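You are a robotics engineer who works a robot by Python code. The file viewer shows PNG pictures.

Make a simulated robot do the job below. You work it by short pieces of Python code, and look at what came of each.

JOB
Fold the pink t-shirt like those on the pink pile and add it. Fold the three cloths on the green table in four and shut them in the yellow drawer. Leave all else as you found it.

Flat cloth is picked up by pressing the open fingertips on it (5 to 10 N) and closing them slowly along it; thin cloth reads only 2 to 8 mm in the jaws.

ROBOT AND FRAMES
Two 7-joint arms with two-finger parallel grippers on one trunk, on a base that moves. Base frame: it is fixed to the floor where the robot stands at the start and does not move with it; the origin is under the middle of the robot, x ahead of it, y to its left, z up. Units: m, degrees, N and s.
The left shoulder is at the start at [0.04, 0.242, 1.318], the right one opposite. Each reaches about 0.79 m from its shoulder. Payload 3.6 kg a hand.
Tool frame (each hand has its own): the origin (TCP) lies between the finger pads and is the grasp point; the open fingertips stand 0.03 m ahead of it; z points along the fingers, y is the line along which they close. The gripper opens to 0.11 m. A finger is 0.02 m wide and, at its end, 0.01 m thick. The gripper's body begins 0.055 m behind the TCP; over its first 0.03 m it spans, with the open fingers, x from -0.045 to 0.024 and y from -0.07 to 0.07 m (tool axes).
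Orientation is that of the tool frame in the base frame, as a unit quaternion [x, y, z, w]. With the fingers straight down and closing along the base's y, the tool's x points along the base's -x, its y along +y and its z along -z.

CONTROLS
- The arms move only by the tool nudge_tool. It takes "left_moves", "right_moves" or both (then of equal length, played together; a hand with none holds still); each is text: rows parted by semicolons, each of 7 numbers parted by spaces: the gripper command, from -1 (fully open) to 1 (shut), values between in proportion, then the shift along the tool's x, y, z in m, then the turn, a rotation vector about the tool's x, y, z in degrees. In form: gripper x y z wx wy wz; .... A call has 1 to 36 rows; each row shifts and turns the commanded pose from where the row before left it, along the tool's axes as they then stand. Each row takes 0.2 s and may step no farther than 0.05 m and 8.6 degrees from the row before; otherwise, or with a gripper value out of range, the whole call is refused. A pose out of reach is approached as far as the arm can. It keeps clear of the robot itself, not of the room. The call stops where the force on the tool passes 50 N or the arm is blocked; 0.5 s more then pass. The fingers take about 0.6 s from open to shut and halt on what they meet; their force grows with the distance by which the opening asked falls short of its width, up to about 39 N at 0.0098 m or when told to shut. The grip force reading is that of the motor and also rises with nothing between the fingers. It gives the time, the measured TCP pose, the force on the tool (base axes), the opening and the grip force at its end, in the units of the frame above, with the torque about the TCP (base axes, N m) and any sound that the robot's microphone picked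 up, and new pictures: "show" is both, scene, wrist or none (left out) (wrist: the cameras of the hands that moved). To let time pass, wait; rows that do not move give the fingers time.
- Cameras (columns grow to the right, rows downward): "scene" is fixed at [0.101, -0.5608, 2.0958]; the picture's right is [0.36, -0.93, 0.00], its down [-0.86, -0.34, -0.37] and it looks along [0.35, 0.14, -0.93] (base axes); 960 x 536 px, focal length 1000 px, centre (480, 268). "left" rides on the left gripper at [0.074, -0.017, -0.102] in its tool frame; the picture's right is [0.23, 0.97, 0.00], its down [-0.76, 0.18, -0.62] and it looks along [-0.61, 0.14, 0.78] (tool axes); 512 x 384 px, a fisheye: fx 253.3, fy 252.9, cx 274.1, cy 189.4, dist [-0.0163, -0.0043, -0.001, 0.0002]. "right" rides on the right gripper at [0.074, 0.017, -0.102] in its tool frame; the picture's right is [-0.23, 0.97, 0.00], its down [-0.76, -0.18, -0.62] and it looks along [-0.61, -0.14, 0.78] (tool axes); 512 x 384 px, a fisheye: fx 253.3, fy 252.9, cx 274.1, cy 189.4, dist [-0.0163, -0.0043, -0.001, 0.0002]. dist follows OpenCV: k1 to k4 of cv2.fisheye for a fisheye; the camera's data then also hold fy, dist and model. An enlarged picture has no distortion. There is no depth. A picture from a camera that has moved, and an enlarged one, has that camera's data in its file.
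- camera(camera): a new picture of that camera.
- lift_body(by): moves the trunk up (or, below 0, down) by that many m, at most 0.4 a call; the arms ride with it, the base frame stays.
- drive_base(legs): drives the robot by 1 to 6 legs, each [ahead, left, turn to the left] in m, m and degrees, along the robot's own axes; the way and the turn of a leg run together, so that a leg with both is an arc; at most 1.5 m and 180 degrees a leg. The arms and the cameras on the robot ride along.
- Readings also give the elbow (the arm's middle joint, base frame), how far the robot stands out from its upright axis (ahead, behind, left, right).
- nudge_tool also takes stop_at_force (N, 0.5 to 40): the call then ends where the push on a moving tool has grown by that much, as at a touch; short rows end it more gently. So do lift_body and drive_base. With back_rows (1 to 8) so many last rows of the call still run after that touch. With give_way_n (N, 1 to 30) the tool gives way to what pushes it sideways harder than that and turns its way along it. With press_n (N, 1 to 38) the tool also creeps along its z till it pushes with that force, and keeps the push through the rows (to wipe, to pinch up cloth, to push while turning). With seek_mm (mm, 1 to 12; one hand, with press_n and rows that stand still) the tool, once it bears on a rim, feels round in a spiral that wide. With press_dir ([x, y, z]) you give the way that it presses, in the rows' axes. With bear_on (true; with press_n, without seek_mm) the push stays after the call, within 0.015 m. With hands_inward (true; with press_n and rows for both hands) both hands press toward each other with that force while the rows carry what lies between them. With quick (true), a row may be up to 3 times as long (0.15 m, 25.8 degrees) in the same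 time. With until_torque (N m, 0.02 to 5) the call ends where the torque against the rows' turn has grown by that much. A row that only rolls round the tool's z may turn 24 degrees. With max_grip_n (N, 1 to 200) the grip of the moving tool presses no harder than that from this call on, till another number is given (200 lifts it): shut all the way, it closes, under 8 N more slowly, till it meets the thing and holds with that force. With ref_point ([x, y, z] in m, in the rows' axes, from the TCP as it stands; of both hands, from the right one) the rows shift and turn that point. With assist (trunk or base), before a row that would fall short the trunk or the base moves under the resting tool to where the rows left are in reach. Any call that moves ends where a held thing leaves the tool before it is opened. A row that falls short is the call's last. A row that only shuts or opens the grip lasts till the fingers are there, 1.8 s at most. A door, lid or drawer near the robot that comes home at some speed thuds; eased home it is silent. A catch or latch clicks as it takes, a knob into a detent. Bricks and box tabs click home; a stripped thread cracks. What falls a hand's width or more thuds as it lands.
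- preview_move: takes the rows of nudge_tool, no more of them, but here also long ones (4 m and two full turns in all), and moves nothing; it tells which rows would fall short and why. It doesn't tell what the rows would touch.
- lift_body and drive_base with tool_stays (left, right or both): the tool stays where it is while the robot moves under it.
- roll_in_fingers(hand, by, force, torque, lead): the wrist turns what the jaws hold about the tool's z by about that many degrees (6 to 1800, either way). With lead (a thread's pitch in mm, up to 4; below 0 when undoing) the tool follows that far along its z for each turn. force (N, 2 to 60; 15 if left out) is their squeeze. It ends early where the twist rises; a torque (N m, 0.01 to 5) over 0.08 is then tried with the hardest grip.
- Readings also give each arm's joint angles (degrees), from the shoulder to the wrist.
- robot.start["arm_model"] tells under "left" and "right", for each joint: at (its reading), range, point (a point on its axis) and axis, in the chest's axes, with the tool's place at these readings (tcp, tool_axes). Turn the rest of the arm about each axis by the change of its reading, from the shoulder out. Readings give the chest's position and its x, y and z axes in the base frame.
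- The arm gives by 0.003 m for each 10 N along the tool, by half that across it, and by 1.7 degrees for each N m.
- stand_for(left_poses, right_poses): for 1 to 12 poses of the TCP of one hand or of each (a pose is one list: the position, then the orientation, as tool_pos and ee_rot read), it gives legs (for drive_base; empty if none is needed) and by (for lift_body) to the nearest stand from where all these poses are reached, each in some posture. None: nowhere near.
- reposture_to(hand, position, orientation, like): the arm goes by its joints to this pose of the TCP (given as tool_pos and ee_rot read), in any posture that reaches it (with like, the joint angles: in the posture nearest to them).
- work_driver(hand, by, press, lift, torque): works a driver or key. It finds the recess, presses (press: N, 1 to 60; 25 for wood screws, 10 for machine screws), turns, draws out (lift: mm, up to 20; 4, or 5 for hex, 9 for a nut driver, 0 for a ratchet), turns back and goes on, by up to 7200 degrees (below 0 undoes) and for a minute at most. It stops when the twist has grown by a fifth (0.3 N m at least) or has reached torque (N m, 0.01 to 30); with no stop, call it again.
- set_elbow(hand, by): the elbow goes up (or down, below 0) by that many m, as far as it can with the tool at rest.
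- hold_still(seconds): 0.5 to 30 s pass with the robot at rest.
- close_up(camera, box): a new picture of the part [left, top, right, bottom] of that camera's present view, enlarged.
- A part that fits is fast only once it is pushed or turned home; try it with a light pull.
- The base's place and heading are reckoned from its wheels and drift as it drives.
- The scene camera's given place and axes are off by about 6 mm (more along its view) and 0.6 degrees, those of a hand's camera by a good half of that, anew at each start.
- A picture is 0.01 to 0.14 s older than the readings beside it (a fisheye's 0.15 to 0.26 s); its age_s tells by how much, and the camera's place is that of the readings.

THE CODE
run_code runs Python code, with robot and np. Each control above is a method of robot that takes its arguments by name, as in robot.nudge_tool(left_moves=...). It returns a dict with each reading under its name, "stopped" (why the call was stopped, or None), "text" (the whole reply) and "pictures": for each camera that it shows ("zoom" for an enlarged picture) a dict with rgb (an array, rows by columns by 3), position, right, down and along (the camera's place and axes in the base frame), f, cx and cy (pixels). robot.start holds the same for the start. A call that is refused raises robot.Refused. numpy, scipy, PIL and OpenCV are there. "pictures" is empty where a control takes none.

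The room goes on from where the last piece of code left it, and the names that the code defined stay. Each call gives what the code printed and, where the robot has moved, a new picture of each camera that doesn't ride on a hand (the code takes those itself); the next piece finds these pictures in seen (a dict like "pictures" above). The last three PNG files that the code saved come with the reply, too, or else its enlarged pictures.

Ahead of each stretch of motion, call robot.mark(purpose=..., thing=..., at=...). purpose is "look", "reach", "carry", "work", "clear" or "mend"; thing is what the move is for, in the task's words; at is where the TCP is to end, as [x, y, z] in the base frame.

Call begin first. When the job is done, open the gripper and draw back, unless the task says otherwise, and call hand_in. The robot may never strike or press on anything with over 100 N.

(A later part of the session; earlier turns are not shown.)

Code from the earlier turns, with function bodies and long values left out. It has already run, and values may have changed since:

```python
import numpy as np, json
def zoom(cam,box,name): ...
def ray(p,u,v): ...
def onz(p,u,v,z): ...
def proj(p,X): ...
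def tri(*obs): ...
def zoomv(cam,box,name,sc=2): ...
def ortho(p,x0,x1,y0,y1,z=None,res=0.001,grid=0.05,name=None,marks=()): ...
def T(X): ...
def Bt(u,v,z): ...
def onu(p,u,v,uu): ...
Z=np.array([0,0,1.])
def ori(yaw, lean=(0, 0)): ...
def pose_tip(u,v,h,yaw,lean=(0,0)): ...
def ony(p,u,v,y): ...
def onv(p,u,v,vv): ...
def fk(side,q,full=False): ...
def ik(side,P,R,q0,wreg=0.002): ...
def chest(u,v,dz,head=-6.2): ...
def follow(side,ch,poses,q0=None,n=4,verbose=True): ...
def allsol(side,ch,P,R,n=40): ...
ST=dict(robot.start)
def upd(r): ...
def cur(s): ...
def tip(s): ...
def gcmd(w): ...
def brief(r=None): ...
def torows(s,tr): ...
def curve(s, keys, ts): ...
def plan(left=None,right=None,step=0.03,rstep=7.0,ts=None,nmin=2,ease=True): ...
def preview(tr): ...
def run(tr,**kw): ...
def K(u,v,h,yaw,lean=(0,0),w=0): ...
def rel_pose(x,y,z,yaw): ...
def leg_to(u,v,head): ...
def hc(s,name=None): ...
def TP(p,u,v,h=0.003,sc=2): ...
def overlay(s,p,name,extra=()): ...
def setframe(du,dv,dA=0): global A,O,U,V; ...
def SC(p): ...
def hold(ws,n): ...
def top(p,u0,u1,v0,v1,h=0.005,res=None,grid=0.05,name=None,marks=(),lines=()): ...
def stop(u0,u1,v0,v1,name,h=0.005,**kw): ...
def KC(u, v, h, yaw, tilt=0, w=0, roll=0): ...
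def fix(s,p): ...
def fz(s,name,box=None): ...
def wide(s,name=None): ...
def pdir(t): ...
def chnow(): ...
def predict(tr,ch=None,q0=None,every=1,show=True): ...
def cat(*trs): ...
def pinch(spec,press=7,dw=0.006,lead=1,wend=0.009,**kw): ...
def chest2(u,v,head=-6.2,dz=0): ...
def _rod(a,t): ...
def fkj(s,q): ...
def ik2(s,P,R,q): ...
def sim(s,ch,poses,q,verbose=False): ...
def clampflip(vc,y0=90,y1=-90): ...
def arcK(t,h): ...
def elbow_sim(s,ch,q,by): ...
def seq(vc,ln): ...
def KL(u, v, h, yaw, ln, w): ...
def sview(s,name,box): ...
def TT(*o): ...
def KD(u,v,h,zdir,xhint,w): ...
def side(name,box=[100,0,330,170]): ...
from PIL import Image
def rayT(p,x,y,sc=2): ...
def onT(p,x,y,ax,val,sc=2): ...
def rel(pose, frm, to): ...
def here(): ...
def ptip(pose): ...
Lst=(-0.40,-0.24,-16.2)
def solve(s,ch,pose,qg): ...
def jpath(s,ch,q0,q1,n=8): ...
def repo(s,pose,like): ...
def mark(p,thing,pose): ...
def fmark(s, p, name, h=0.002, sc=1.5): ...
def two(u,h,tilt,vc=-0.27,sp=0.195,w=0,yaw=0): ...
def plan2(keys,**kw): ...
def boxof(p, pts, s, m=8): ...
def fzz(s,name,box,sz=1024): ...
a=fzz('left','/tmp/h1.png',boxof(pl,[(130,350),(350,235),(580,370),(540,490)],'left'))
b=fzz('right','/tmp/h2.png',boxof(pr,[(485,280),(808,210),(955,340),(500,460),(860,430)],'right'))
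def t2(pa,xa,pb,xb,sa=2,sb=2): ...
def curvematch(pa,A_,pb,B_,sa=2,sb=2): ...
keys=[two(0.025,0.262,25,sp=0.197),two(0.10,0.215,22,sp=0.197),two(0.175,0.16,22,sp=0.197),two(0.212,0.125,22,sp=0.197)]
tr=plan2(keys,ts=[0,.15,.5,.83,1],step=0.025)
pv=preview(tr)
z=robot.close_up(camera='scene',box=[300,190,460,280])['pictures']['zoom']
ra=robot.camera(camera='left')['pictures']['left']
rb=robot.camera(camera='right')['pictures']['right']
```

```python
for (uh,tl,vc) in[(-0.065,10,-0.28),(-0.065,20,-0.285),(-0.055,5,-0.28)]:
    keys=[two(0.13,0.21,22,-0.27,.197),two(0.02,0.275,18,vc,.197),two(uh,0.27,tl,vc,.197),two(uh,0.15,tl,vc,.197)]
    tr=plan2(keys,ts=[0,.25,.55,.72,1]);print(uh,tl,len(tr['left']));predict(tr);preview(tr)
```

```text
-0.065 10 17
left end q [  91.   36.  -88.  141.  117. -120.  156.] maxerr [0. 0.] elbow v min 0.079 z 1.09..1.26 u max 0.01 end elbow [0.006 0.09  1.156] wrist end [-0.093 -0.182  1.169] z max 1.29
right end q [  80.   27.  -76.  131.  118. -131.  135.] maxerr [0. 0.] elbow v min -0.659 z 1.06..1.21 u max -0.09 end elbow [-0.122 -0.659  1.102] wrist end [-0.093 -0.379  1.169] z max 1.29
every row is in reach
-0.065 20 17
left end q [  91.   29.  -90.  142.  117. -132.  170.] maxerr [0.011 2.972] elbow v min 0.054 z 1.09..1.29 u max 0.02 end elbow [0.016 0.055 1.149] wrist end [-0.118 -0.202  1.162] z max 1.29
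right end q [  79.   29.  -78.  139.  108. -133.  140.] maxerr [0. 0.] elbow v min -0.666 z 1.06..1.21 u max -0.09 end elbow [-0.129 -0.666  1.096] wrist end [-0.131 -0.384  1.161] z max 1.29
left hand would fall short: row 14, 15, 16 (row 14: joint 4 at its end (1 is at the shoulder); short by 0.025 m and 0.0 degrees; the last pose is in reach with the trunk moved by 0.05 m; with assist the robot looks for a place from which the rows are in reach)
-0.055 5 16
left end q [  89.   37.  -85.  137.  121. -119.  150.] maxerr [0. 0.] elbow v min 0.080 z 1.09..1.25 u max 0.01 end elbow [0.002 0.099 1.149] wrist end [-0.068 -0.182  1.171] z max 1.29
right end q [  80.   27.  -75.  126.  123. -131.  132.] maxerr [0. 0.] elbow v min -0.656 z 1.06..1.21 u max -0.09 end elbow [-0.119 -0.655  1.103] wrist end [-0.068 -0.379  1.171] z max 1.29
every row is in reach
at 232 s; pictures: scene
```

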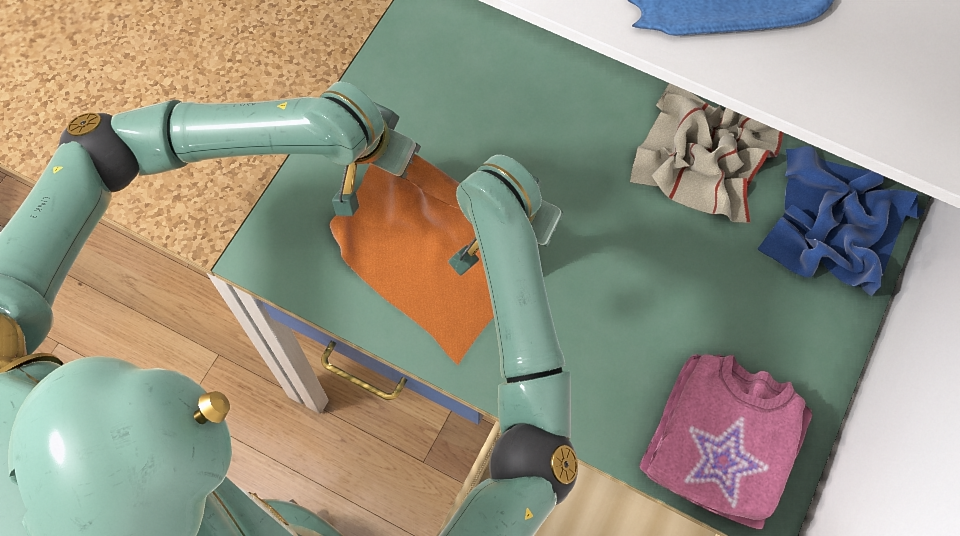

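```python
keys=[two(0.13,0.21,22,-0.27,.197),two(0.02,0.28,16,-0.275,.197),two(-0.065,0.272,9,-0.275,.197),two(-0.065,0.165,9,-0.275,.197)]
mark('mend','orange cloth',keys[-1][1])
tr=plan2(keys,ts=[0,.25,.55,.75,1],step=0.027);pv=preview(tr)
if 'every row is in reach' in pv['text']:
    r=run(tr);brief(r)
    pl=wide('left','/tmp/h1.png');pr=wide('right','/tmp/h2.png')
```

```text
every row is in reach
left tip [-0.055 -0.178  0.167] w 0.0025 gf 20.1 F [-0.1, 0.1, -0.6] q [99.8, 36.8, -91.7, 141.6, 118.9, -113.1, 152.1] elb [0.006 0.095 1.192]
right tip [-0.055 -0.374  0.167] w 0.002 gf 21.0 F [0.1, 0.0, 0.7] q [82.7, 25.9, -75.1, 129.7, 123.7, -132.9, 137.0] elb [-0.114 -0.653  1.115]
t 236.5 base [0.0318, -0.2342, -16.5] chest [0.0838, -0.245, 1.1891]
at 237 s; pictures: scene, h1.png, h2.png
```

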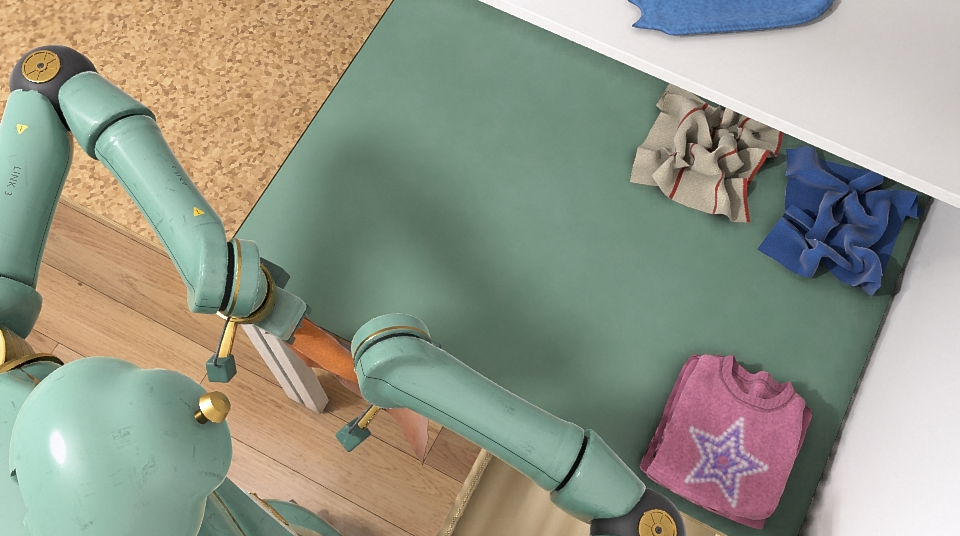

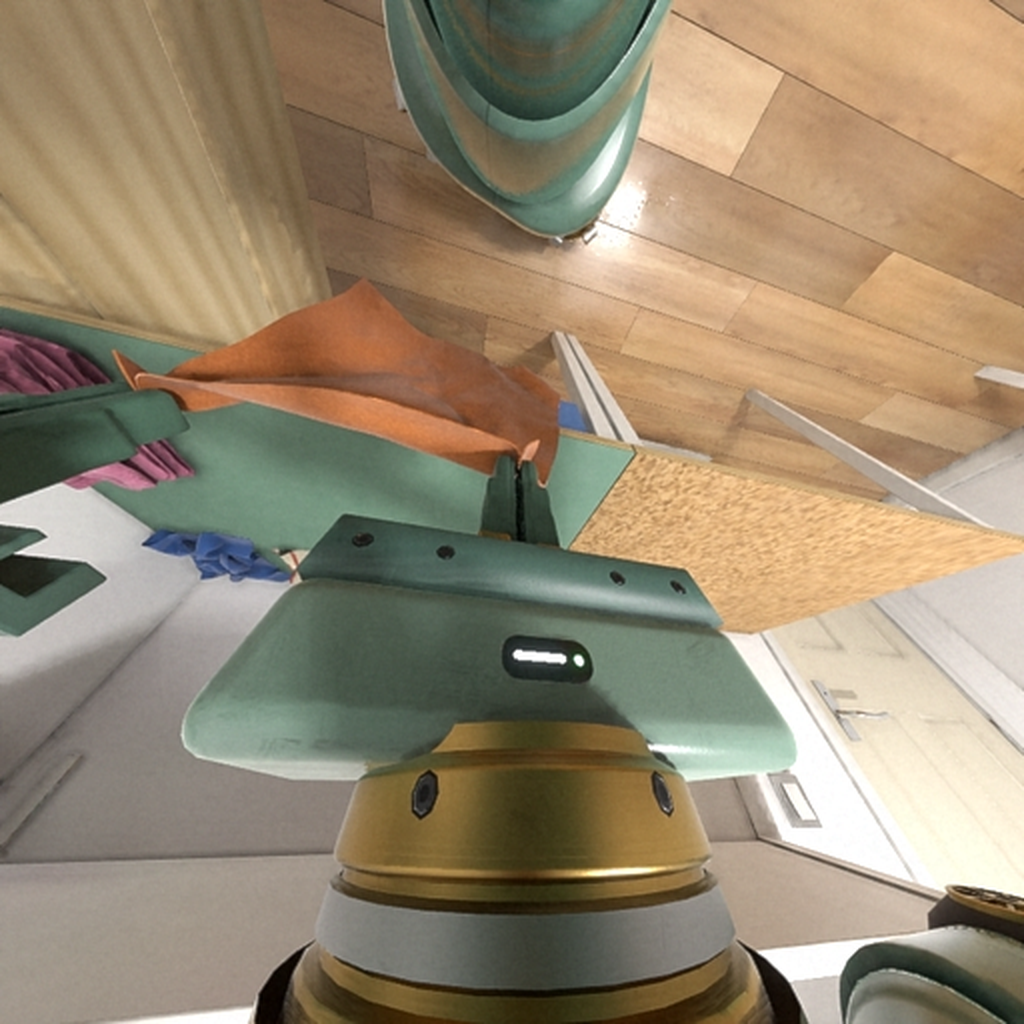

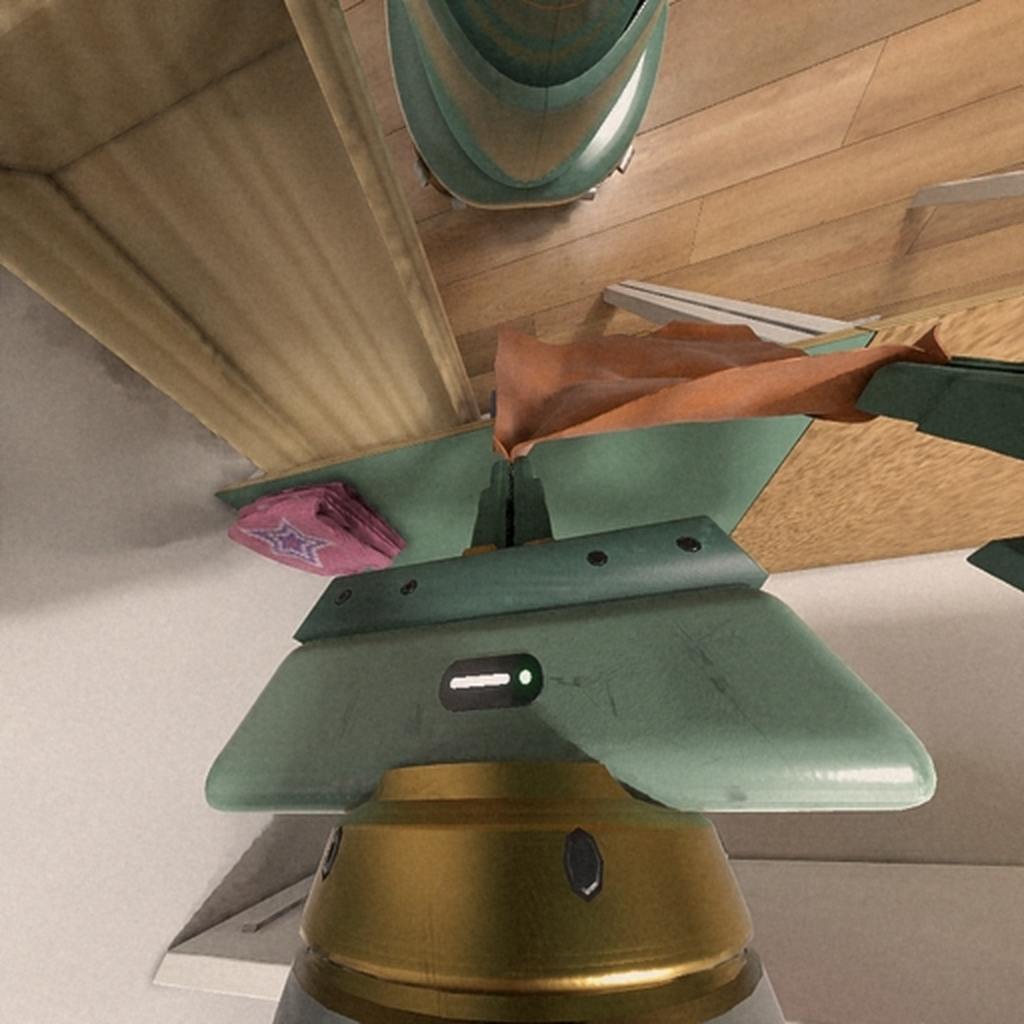

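```python
keys=[two(-0.02,0.115,10,-0.275,.197),two(0.08,0.075,12,-0.275,.197),two(0.17,0.09,18,-0.275,.197),two(0.218,0.11,22,-0.275,.197)]
mark('work','orange cloth',keys[-1][1])
tr=plan2(keys,ts=[0,.2,.5,.8,1],step=0.02);pv=preview(tr)
if 'every row is in reach' in pv['text']:
    r=run(tr);brief(r)
    pl=wide('left','/tmp/h1.png');pr=wide('right','/tmp/h2.png')
    zz=stop(-0.03,0.3,-0.45,-0.08,'/tmp/t1.png',0.003)
```

```text
every row is in reach
left tip [ 0.227 -0.175  0.113] w 0.0025 gf 20.0 F [-0.4, -0.4, -0.7] q [83.6, 33.0, -81.0, 90.3, 87.8, -99.0, 98.3] elb [0.004 0.077 1.121]
right tip [ 0.228 -0.373  0.115] w 0.002 gf 21.1 F [0.2, -0.3, 0.4] q [72.8, 3.3, -57.8, 66.1, 72.1, -105.1, 72.2] elb [-0.089 -0.538  1.066]
t 241.3 base [0.0318, -0.2342, -16.5] chest [0.0839, -0.2449, 1.1895]
at 241 s; pictures: scene, h1.png, h2.png, t1.png
```

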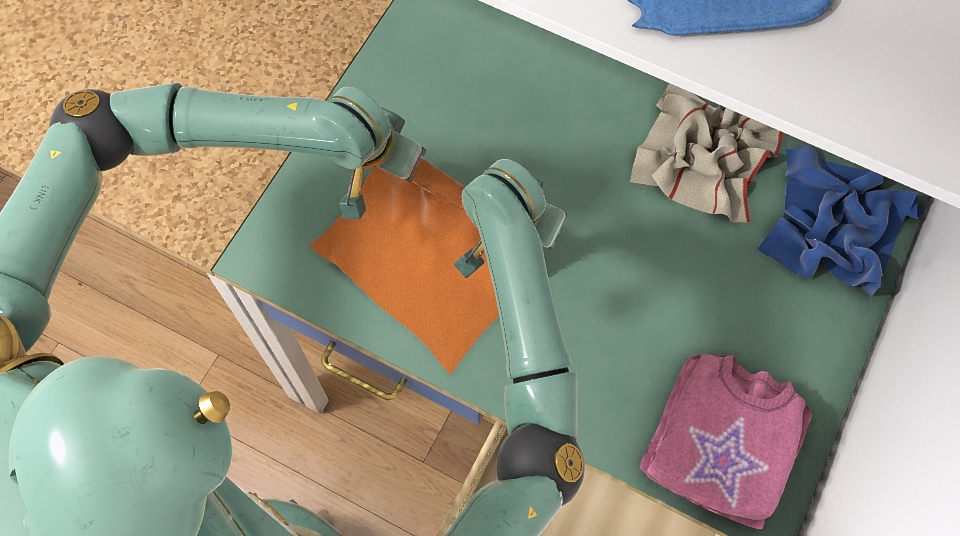

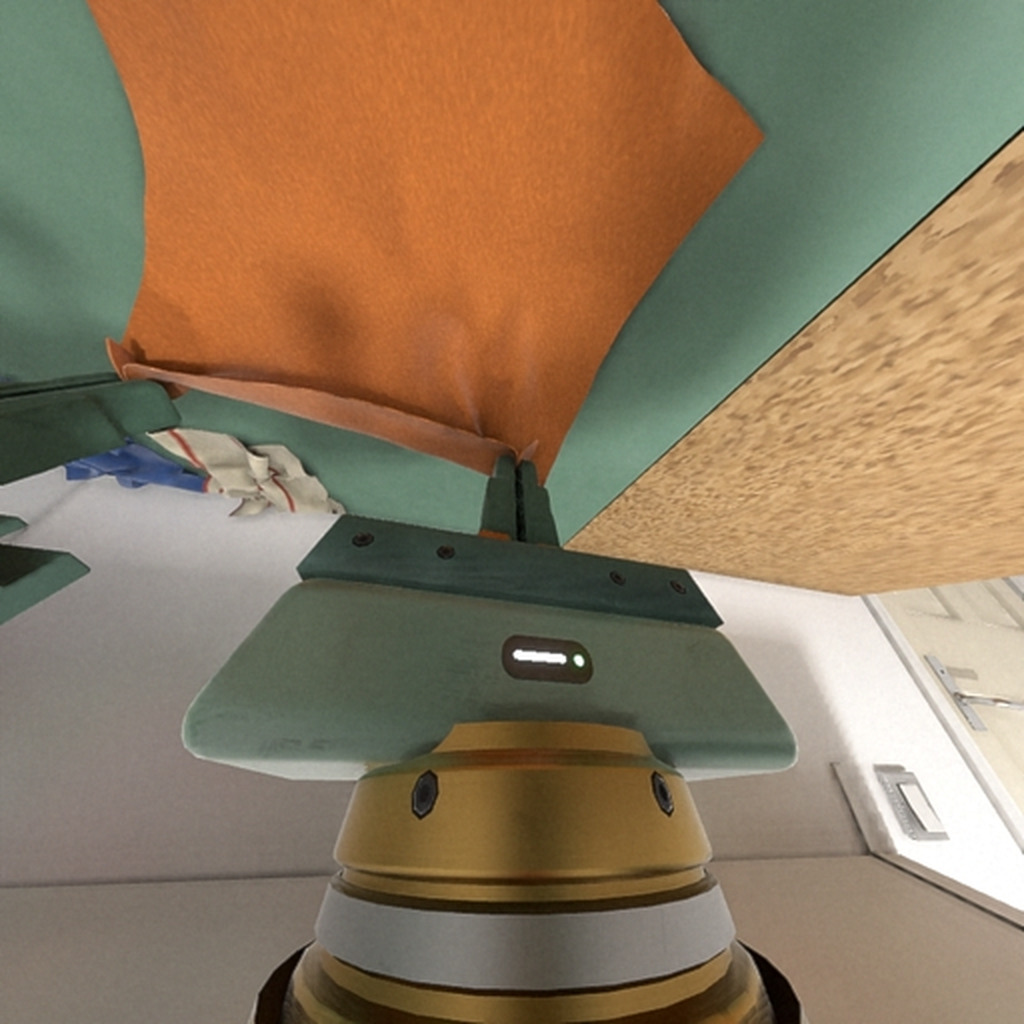

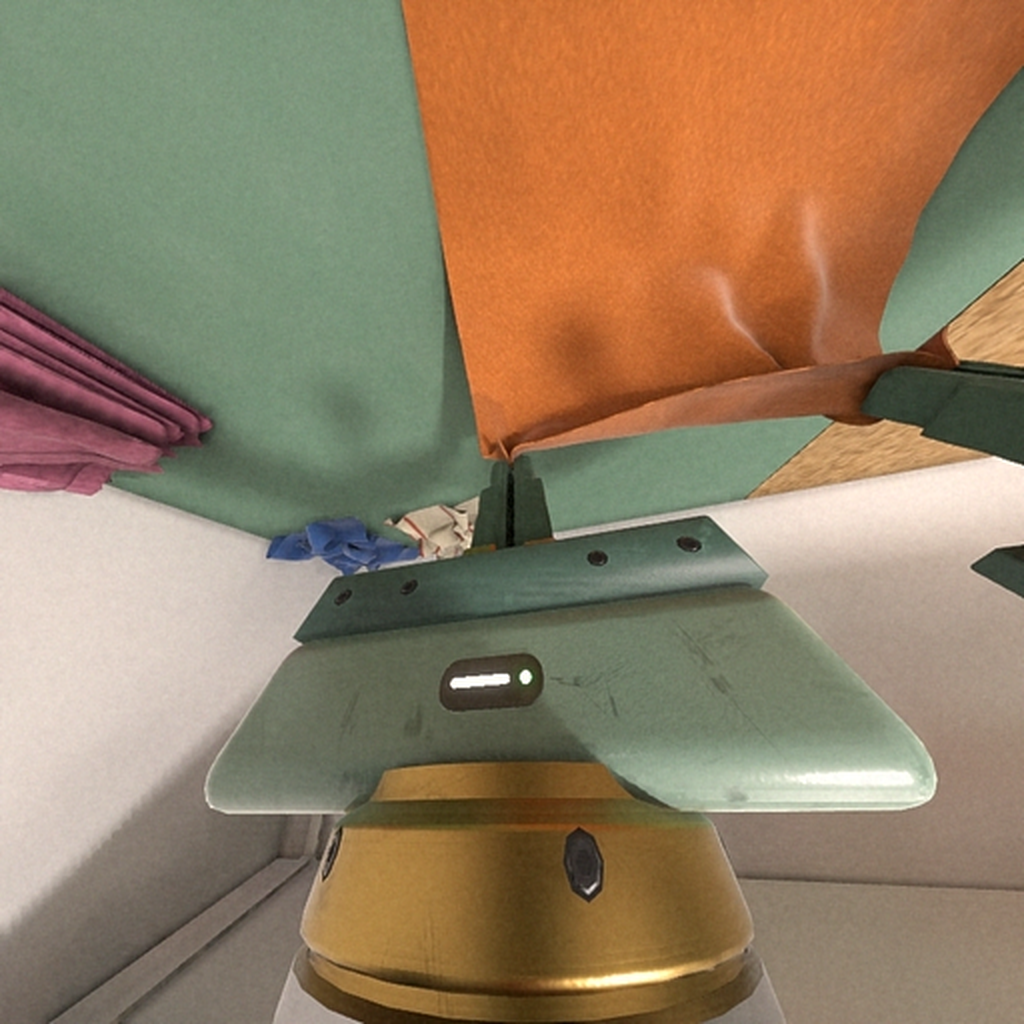

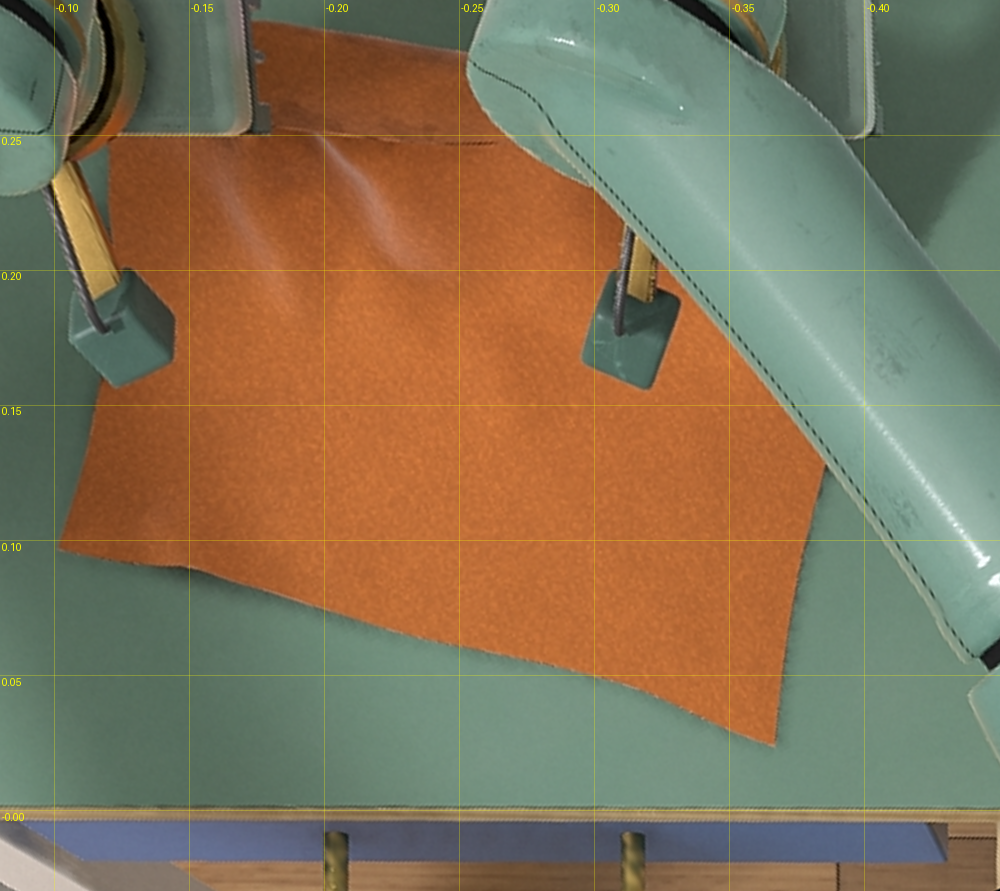

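```python
print('left cam sees corner',TP(pl,764,134,0.002))
BL=np.array([0.097,-0.102]);BR=np.array([0.024,-0.367])
def edgeframe(BL,BR):
    d=(BL-BR)/np.linalg.norm(BL-BR);n=np.array([d[1],-d[0]]);return (BL+BR)/2,d,n,-np.degrees(np.arctan2(d[0],d[1]))
Cm,d,n,yw=edgeframe(BL,BR);print(Cm,yw,np.linalg.norm(BL-BR))
def fk_(s,h,tilt,f=1,sp=0.195): c=Cm+s*n;return two(c[0],h,tilt,c[1],sp,0,yw*f)
keys=[fk_(0.105,0.097,28,0.8),fk_(0.05,0.055,30),fk_(0.014,0.024,30)]
mark('work','orange cloth',keys[-1][1])
tr=plan2(keys,ts=[0,.35,.72,1],step=0.018);predict(tr);pv=preview(tr)
if 'every row is in reach' in pv['text']:
    r=run(tr);brief(r)
    pl=fz('left','/tmp/h1.png',[170,30,400,260]);pr=fz('right','/tmp/h2.png',[150,30,380,260])
    zz=stop(-0.03,0.3,-0.45,-0.08,'/tmp/t1.png',0.003)
```

```text
left cam sees corner [ 0.098 -0.098]
[ 0.0605 -0.2345] -15.401374363726248 0.2748708787776545
left end q [ 66.  49. -86. 121.  58. -87.  99.] maxerr [0. 0.] elbow v min 0.082 z 1.07..1.12 u max 0.00 end elbow [-0.058  0.162  1.069] wrist end [ 0.002 -0.117  1.021] z max 1.12
right end q [  51.   11.  -72.  106.   59. -126.  123.] maxerr [0. 0.] elbow v min -0.564 z 0.96..1.06 u max -0.09 end elbow [-0.166 -0.564  0.963] wrist end [-0.05  -0.305  1.021] z max 1.12
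every row is in reach
left tip [ 0.108 -0.147  0.029] w 0.0025 gf 19.8 F [-0.3, -0.1, -0.4] q [65.7, 49.0, -85.3, 120.7, 58.3, -87.5, 98.8] elb [-0.06   0.161  1.067]
right tip [ 0.056 -0.335  0.03 ] w 0.002 gf 20.8 F [0.3, 0.0, 0.7] q [50.1, 10.9, -70.8, 105.9, 59.5, -126.9, 122.0] elb [-0.168 -0.563  0.961]
t 244.6 base [0.0318, -0.2342, -16.5] chest [0.0837, -0.2448, 1.1895]
at 245 s; pictures: scene, h1.png, h2.png, t1.png
```

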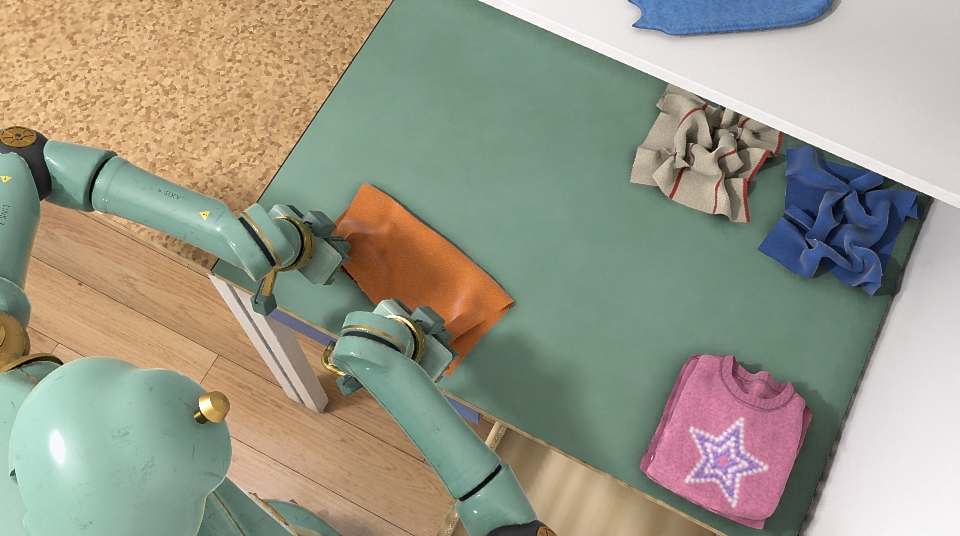

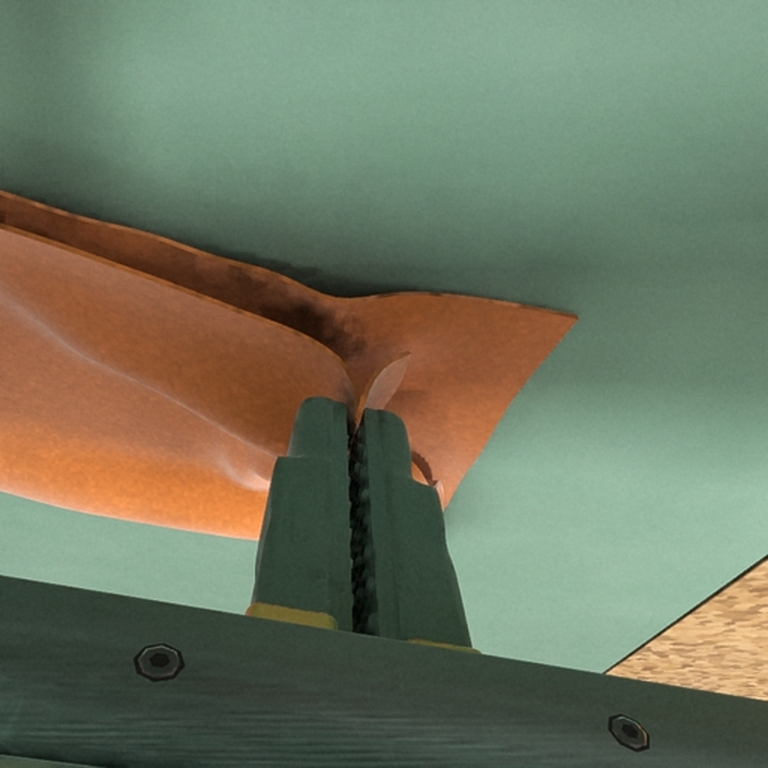

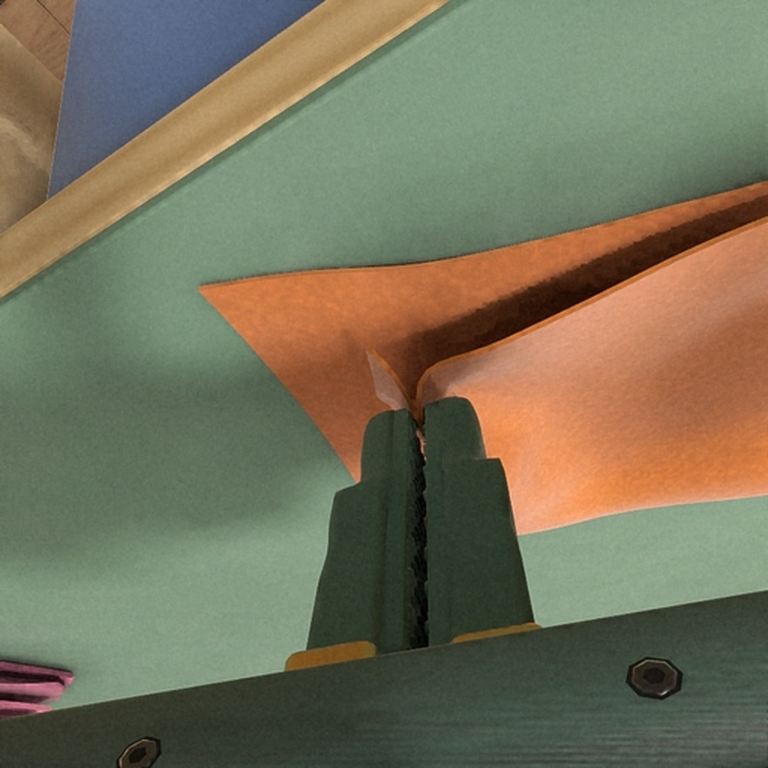

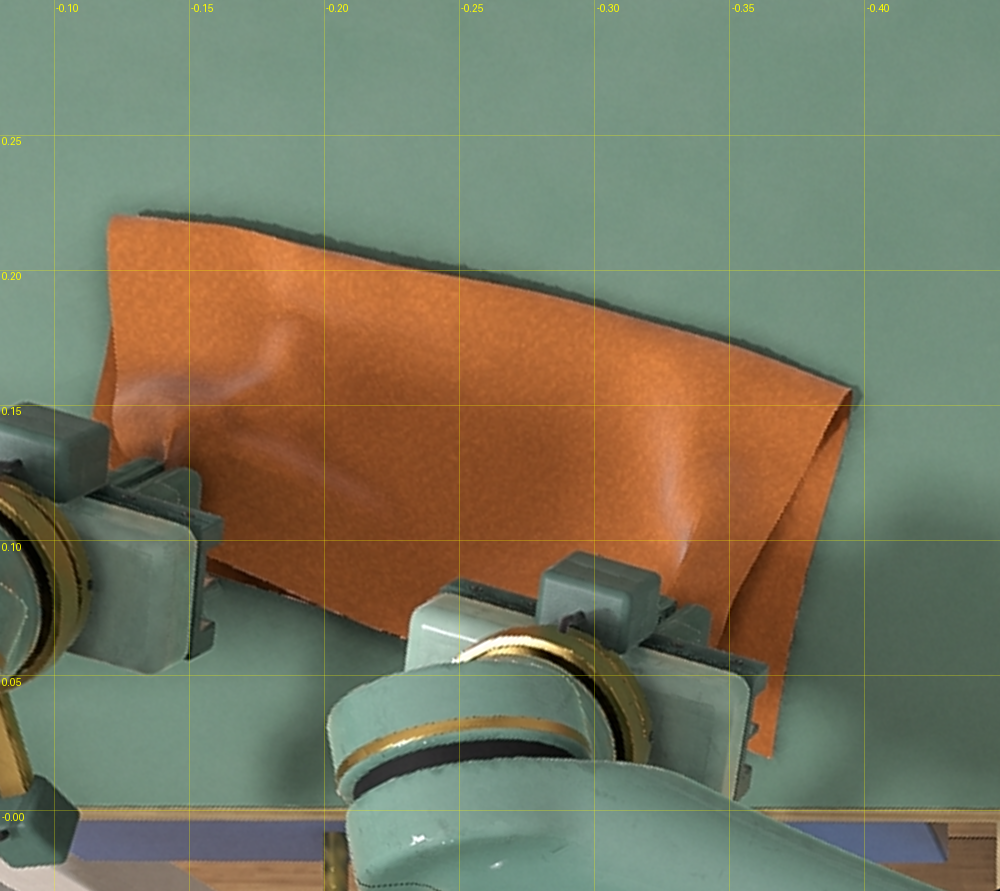

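```python
bl=TP(pl,578,317,0.002,1.5);br=TP(pr,198,288,0.002,1.5);print(bl,br,np.linalg.norm(bl-br))
Cm,d,n,yw=edgeframe(bl,br);print(yw)
tl=bl-0.039*d+0.008*n;tr_=br+0.039*d+0.008*n;print(tl,tr_,np.linalg.norm(tl-tr_))
kL=KC(*tl,0.0042,yw,30,0);kR=KC(*tr_,0.0038,yw,30,0)
mark('work','orange cloth',kR)
r=run(plan(left=[KC(*(tl+0.001*n),0.012,yw,30,0),kL],right=[KC(*(tr_+0.001*n),0.012,yw,30,0),kR],step=0.008));brief(r)
pl=fz('left','/tmp/h1.png',[170,30,400,260]);pr=fz('right','/tmp/h2.png',[150,30,380,260])
```

```text
[ 0.095 -0.097] [ 0.014 -0.362] 0.27710286898550873
-16.996316128659306
[ 0.09125049 -0.1366351 ] [ 0.03305069 -0.32704186] 0.1991028689855087
left tip [ 0.1   -0.14   0.009] w 0.0025 gf 20.1 F [-0.2, -0.1, 0.4] q [62.7, 50.7, -86.2, 120.5, 53.3, -82.6, 96.2] elb [-0.07  0.17  1.06]
right tip [ 0.041 -0.33   0.009] w 0.002 gf 21.0 F [0.5, -0.4, 1.3] q [47.3, 10.4, -72.7, 105.3, 56.0, -126.4, 124.8] elb [-0.179 -0.558  0.95 ]
t 246.0 base [0.0318, -0.2342, -16.5] chest [0.0837, -0.2448, 1.1896]
at 246 s; pictures: scene, h1.png, h2.png
```

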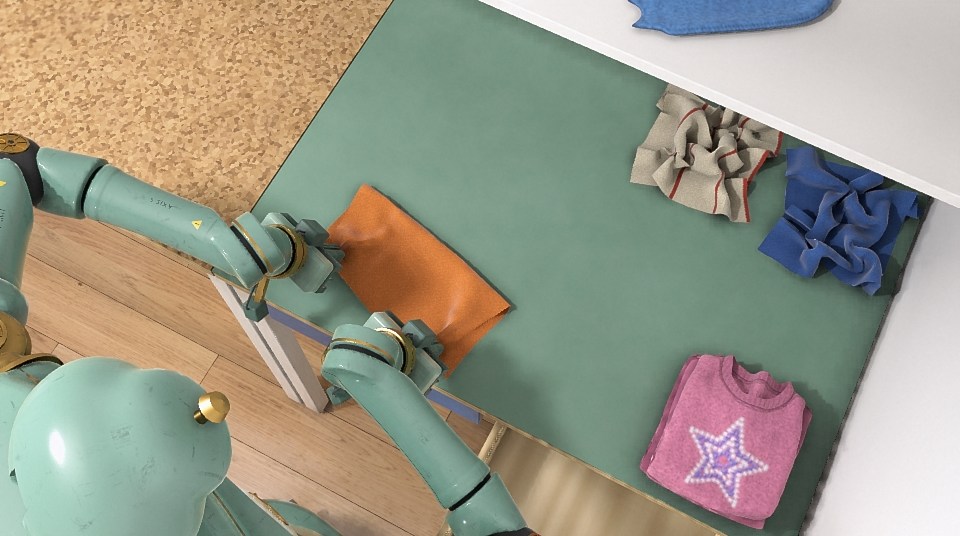

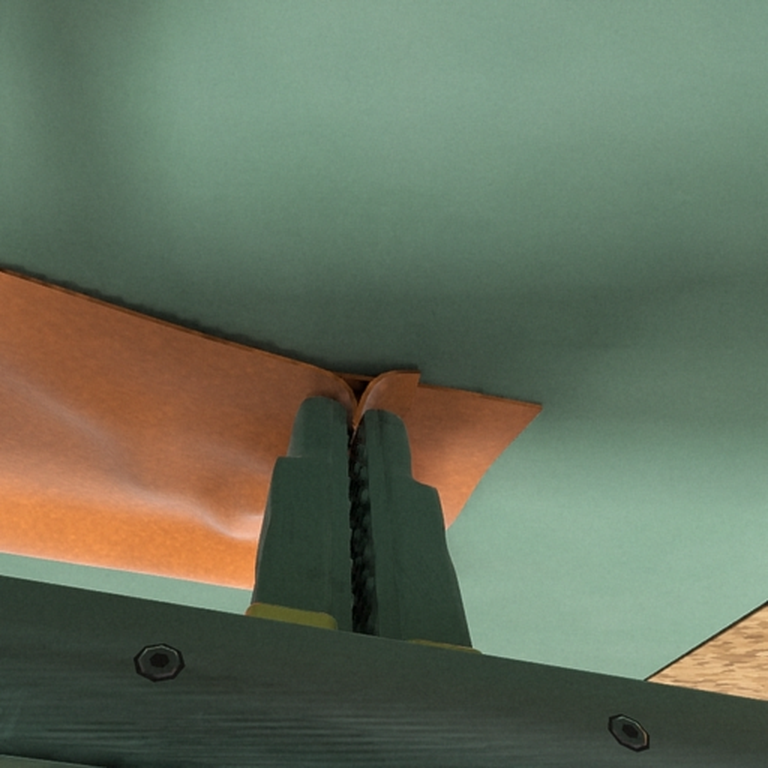

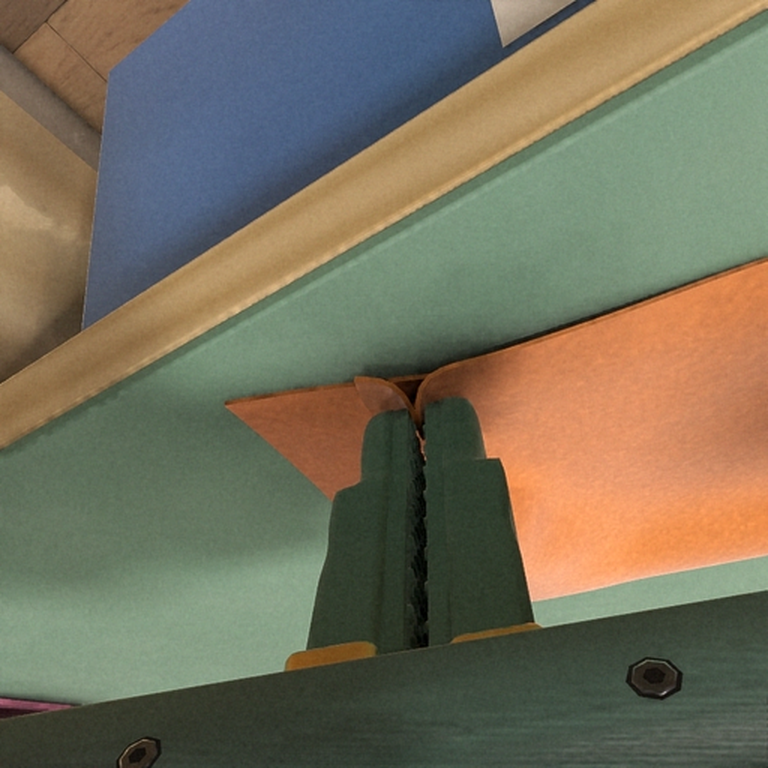

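```python
def unpinch(spec,w1=0.032,dz=0.0005,n=5):
    tr={}
    for s,sh in spec.items():
        P,R=cur(s);y=R[:,1].copy();y[2]=0;w0=ST[s+'_gripper_width']
        tr[s]=[(P+y*sh*(w0+(w1-w0)*k/n-w0)/2-Z*dz,R,w0+(w1-w0)*k/n) for k in range(1,n+1)]
        tr[s].append(tr[s][-1])
    return tr
mark('clear','orange cloth',cur('right')[0])
r=run(unpinch({'left':1,'right':-1}));brief(r)
pl=fz('left','/tmp/h1.png',[170,30,400,260]);pr=fz('right','/tmp/h2.png',[150,30,380,260])
zz=stop(-0.03,0.3,-0.45,-0.08,'/tmp/t1.png',0.003)
```

```text
left tip [ 0.104 -0.126  0.009] w 0.0325 gf 0.1 F [-0.3, -0.4, -0.2] q [62.6, 53.0, -85.9, 120.7, 52.8, -80.4, 94.0] elb [-0.076  0.179  1.065]
right tip [ 0.036 -0.344  0.008] w 0.0319 gf 0.3 F [0.1, 0.4, 1.1] q [47.5, 13.3, -73.0, 107.9, 56.7, -125.9, 125.0] elb [-0.183 -0.573  0.951]
t 247.4 base [0.0318, -0.2342, -16.5] chest [0.0839, -0.2448, 1.189]
at 247 s; pictures: scene, h1.png, h2.png, t1.png
```

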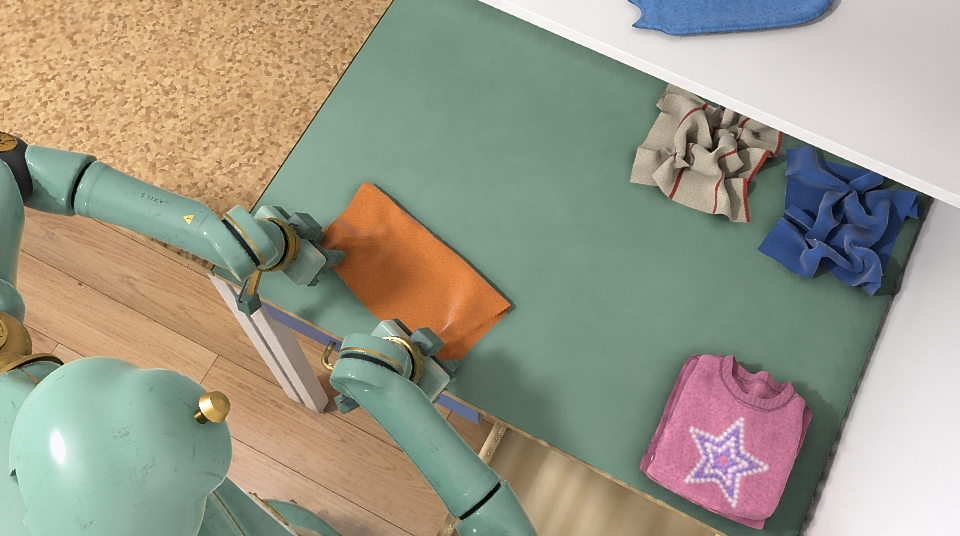

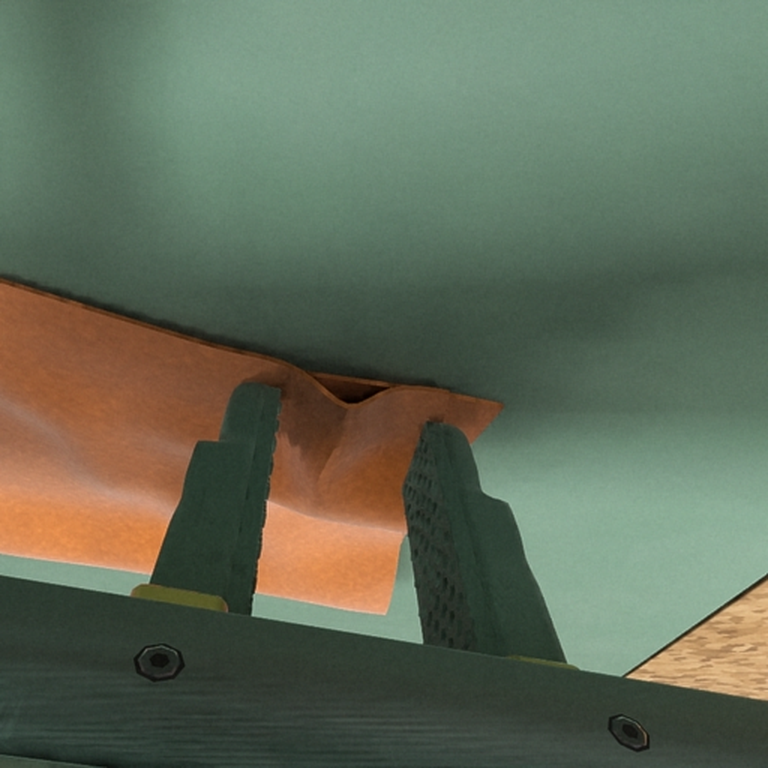

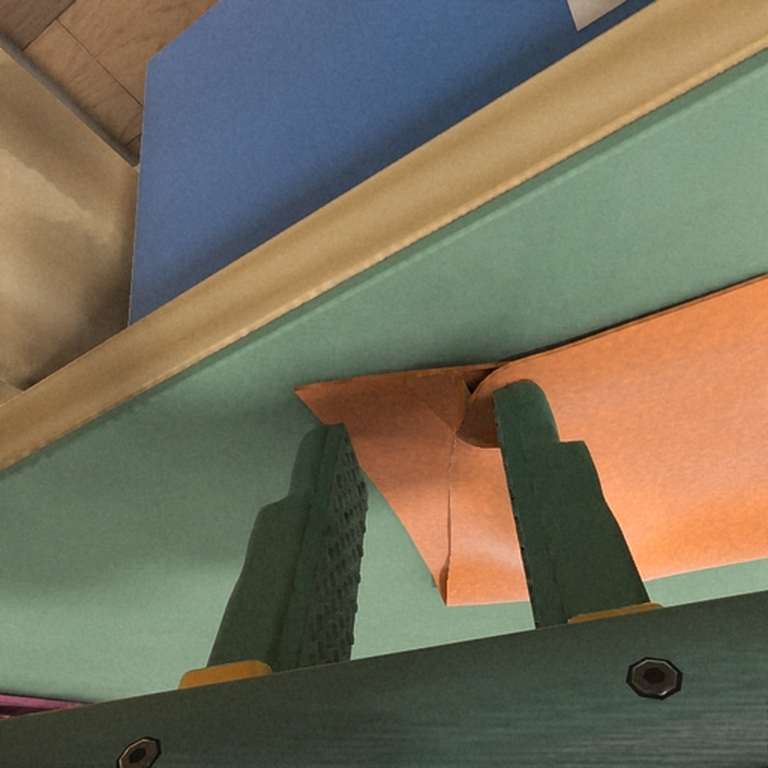

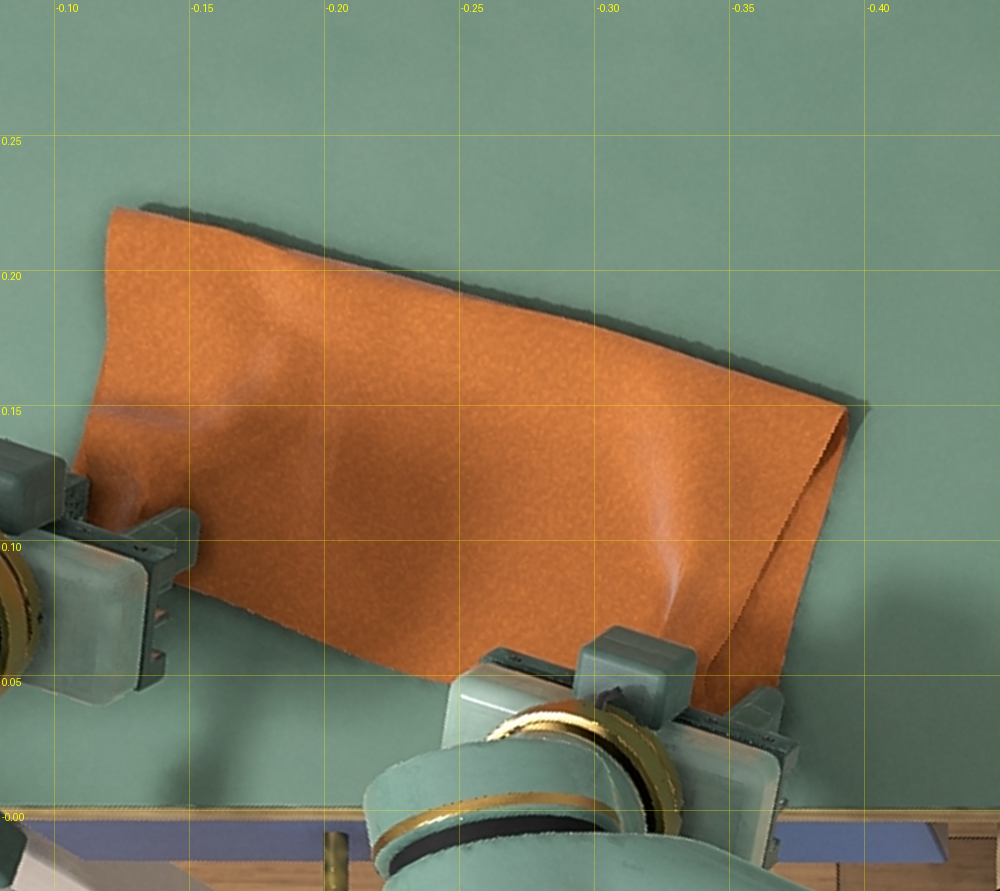

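```python
def segd(a,b,c,d):
    t=np.linspace(0,1,12)[:,None];X=a+(b-a)*t;Y=c+(d-c)*t
    return np.linalg.norm(X[:,None]-Y[None],axis=2).min()
def caps(s,ch,q):
    c,C=ch;P,R,ps,J=fkj(s,q);P=C@P+c;R=C@R;ps=ps@C.T+c;cy=-.017 if s=='left' else .017
    return [('up',ps[1],ps[3],.055),('fore',ps[3],ps[5],.045),('wrist',ps[5],P-0.11*R[:,2],.047),('body',P+R@[-.005,-.05,-.08],P+R@[-.005,.05,-.08],.035),('cam',P+R@[.085,cy,-.115],P+R@[.086,cy,-.115],.025)]
def armgap(ch,ql,qr):
    return min((round(segd(a[1],a[2],b[1],b[2])-a[3]-b[3],3),a[0],b[0]) for a in caps('left',ch,ql) for b in caps('right',ch,qr))
def ridge(nm,fm,h,tl,tr,w,yaw=None,en=0.010,ef=0.012):
    nm=np.array(nm);fm=np.array(fm);e=(fm-nm)/np.linalg.norm(fm-nm)
    yaw=np.degrees(np.arctan2(e[1],e[0])) if yaw is None else yaw
    a=fm-e*(ef+0.01*(1-np.clip(tl/8,0,1))*0.6);b=nm+e*en
    return KC(*a,h,yaw-180,tl,w),KC(*b,h,yaw,tr,w)
nm,fm=(0.057,-0.233),(0.186,-0.258)
ql0=np.array(ST['left_joint angles']);qr0=np.array(ST['right_joint angles'])
for st,tl,tr_ in[(Lst,0,25),(Lst,0,40),((-0.32,-0.2,-16.2),12,12),((-0.32,-0.2,-16.2),10,20),((-0.30,-0.16,-20),12,12),((-0.30,-0.12,-26),12,12),((-0.34,-0.2,-20),8,16)]:
    kl,kr=ridge(nm,fm,0.005,tl,tr_,0.03,-14);ch=chest2(*st)
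    mid=K(0.14,-0.15,0.07,-105)
    if st is not Lst: midr=rel(mid,Lst,st)
    else: midr=mid
    ql,il=sim('left',ch,[midr,kl],ql0);qr,ir=sim('right',ch,[kr],qr0)
    print(st,tl,tr_,ql.round(0),il['err'],qr.round(0),ir['err'],armgap(ch,ql,qr))
```

```text
(-0.4, -0.24, -16.2) 0 25 [  77.   13.  -83.   64.  101.  -99. -103.] 0.0 [  54.   -5.  -74.   84.   58. -119.  118.] 0.0 (np.float64(0.041), 'fore', 'wrist')
(-0.4, -0.24, -16.2) 0 40 [  77.   13.  -83.   64.  101.  -99. -103.] 0.0 [  52.   -4.  -82.   89.   42. -118.  125.] 0.0 (np.float64(0.083), 'fore', 'wrist')
(-0.32, -0.2, -16.2) 12 12 [  76.    8.  -85.   67.  114. -109.  -91.] 0.0 [  46.    3.  -68.  101.   78. -138.  129.] 0.0 (np.float64(0.05), 'fore', 'wrist')
(-0.32, -0.2, -16.2) 10 20 [  76.    9.  -85.   69.  111. -108.  -90.] 0.0 [  44.    4.  -71.  105.   68. -137.  131.] 0.0 (np.float64(0.067), 'body', 'body')
(-0.3, -0.16, -20) 12 12 [  75.    8.  -86.   70.  114. -108.  -85.] 0.0 [  45.    7.  -68.  107.   80. -138.  128.] 0.0 (np.float64(0.054), 'wrist', 'wrist')
(-0.3, -0.12, -26) 12 12 [  76.   10.  -85.   69.  114. -107.  -82.] 0.0 [  48.    8.  -70.  106.   79. -132.  119.] 0.0 (np.float64(0.054), 'wrist', 'wrist')
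(-0.34, -0.2, -20) 8 16 [  76.   15.  -85.   72.  110. -105.  -90.] 0.0 [  49.   -1.  -71.   96.   71. -130.  122.] 0.0 (np.float64(0.054), 'wrist', 'wrist')
at 247 s; pictures: none, as the robot has not moved
```

```python
P,R=cur('right');yv=R[:,1].copy();yv[2]=0
Pl,Rl=cur('left')
sw=[(P+Z*0.0015-0.012*yv,R,0.032),(P+Z*0.0015-0.024*yv,R,0.032),(P+Z*0.004-0.032*yv,R,0.032),(P+Z*0.022-0.034*yv,R,0.032)]
lw=[(Pl,Rl,0.032),(Pl,Rl,0.032),(Pl+Z*0.004,Rl,0.032),(Pl+Z*0.022,Rl,0.032)]
mark('work','orange cloth',sw[-1])
r=run({'left':lw,'right':sw})
pr=fz('right','/tmp/h2.png',[150,30,380,260])
zz=stop(-0.03,0.3,-0.45,-0.08,'/tmp/t1.png',0.003)
kl,kr=ridge(nm,fm,0.03,0,25,0.03,-14)
tr=plan(left=[K(0.135,-0.14,0.07,-70,w=.03),K(0.165,-0.19,0.06,-140,w=.03),kl],right=[KC(0.03,-0.35,0.05,-16,29,.03),KC(0.05,-0.29,0.05,-15,27,.03),kr],rstep=8.0)
print(len(tr['left']));predict(tr);pv=preview(tr)
```

```text
25
left end q [  75.   15.  -75.   68.  100. -108.  -99.] maxerr [0. 0.] elbow v min -0.017 z 1.07..1.12 u max 0.01 end elbow [ 0.004 -0.017  1.069] wrist end [ 0.168 -0.255  1.051] z max 1.09
right end q [  55.   -6.  -72.   86.   62. -125.  121.] maxerr [0. 0.] elbow v min -0.602 z 0.96..0.98 u max -0.14 end elbow [-0.135 -0.473  0.983] wrist end [-0.015 -0.215  1.035] z max 1.05
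every row is in reach
at 249 s; pictures: scene, h2.png, t1.png
```

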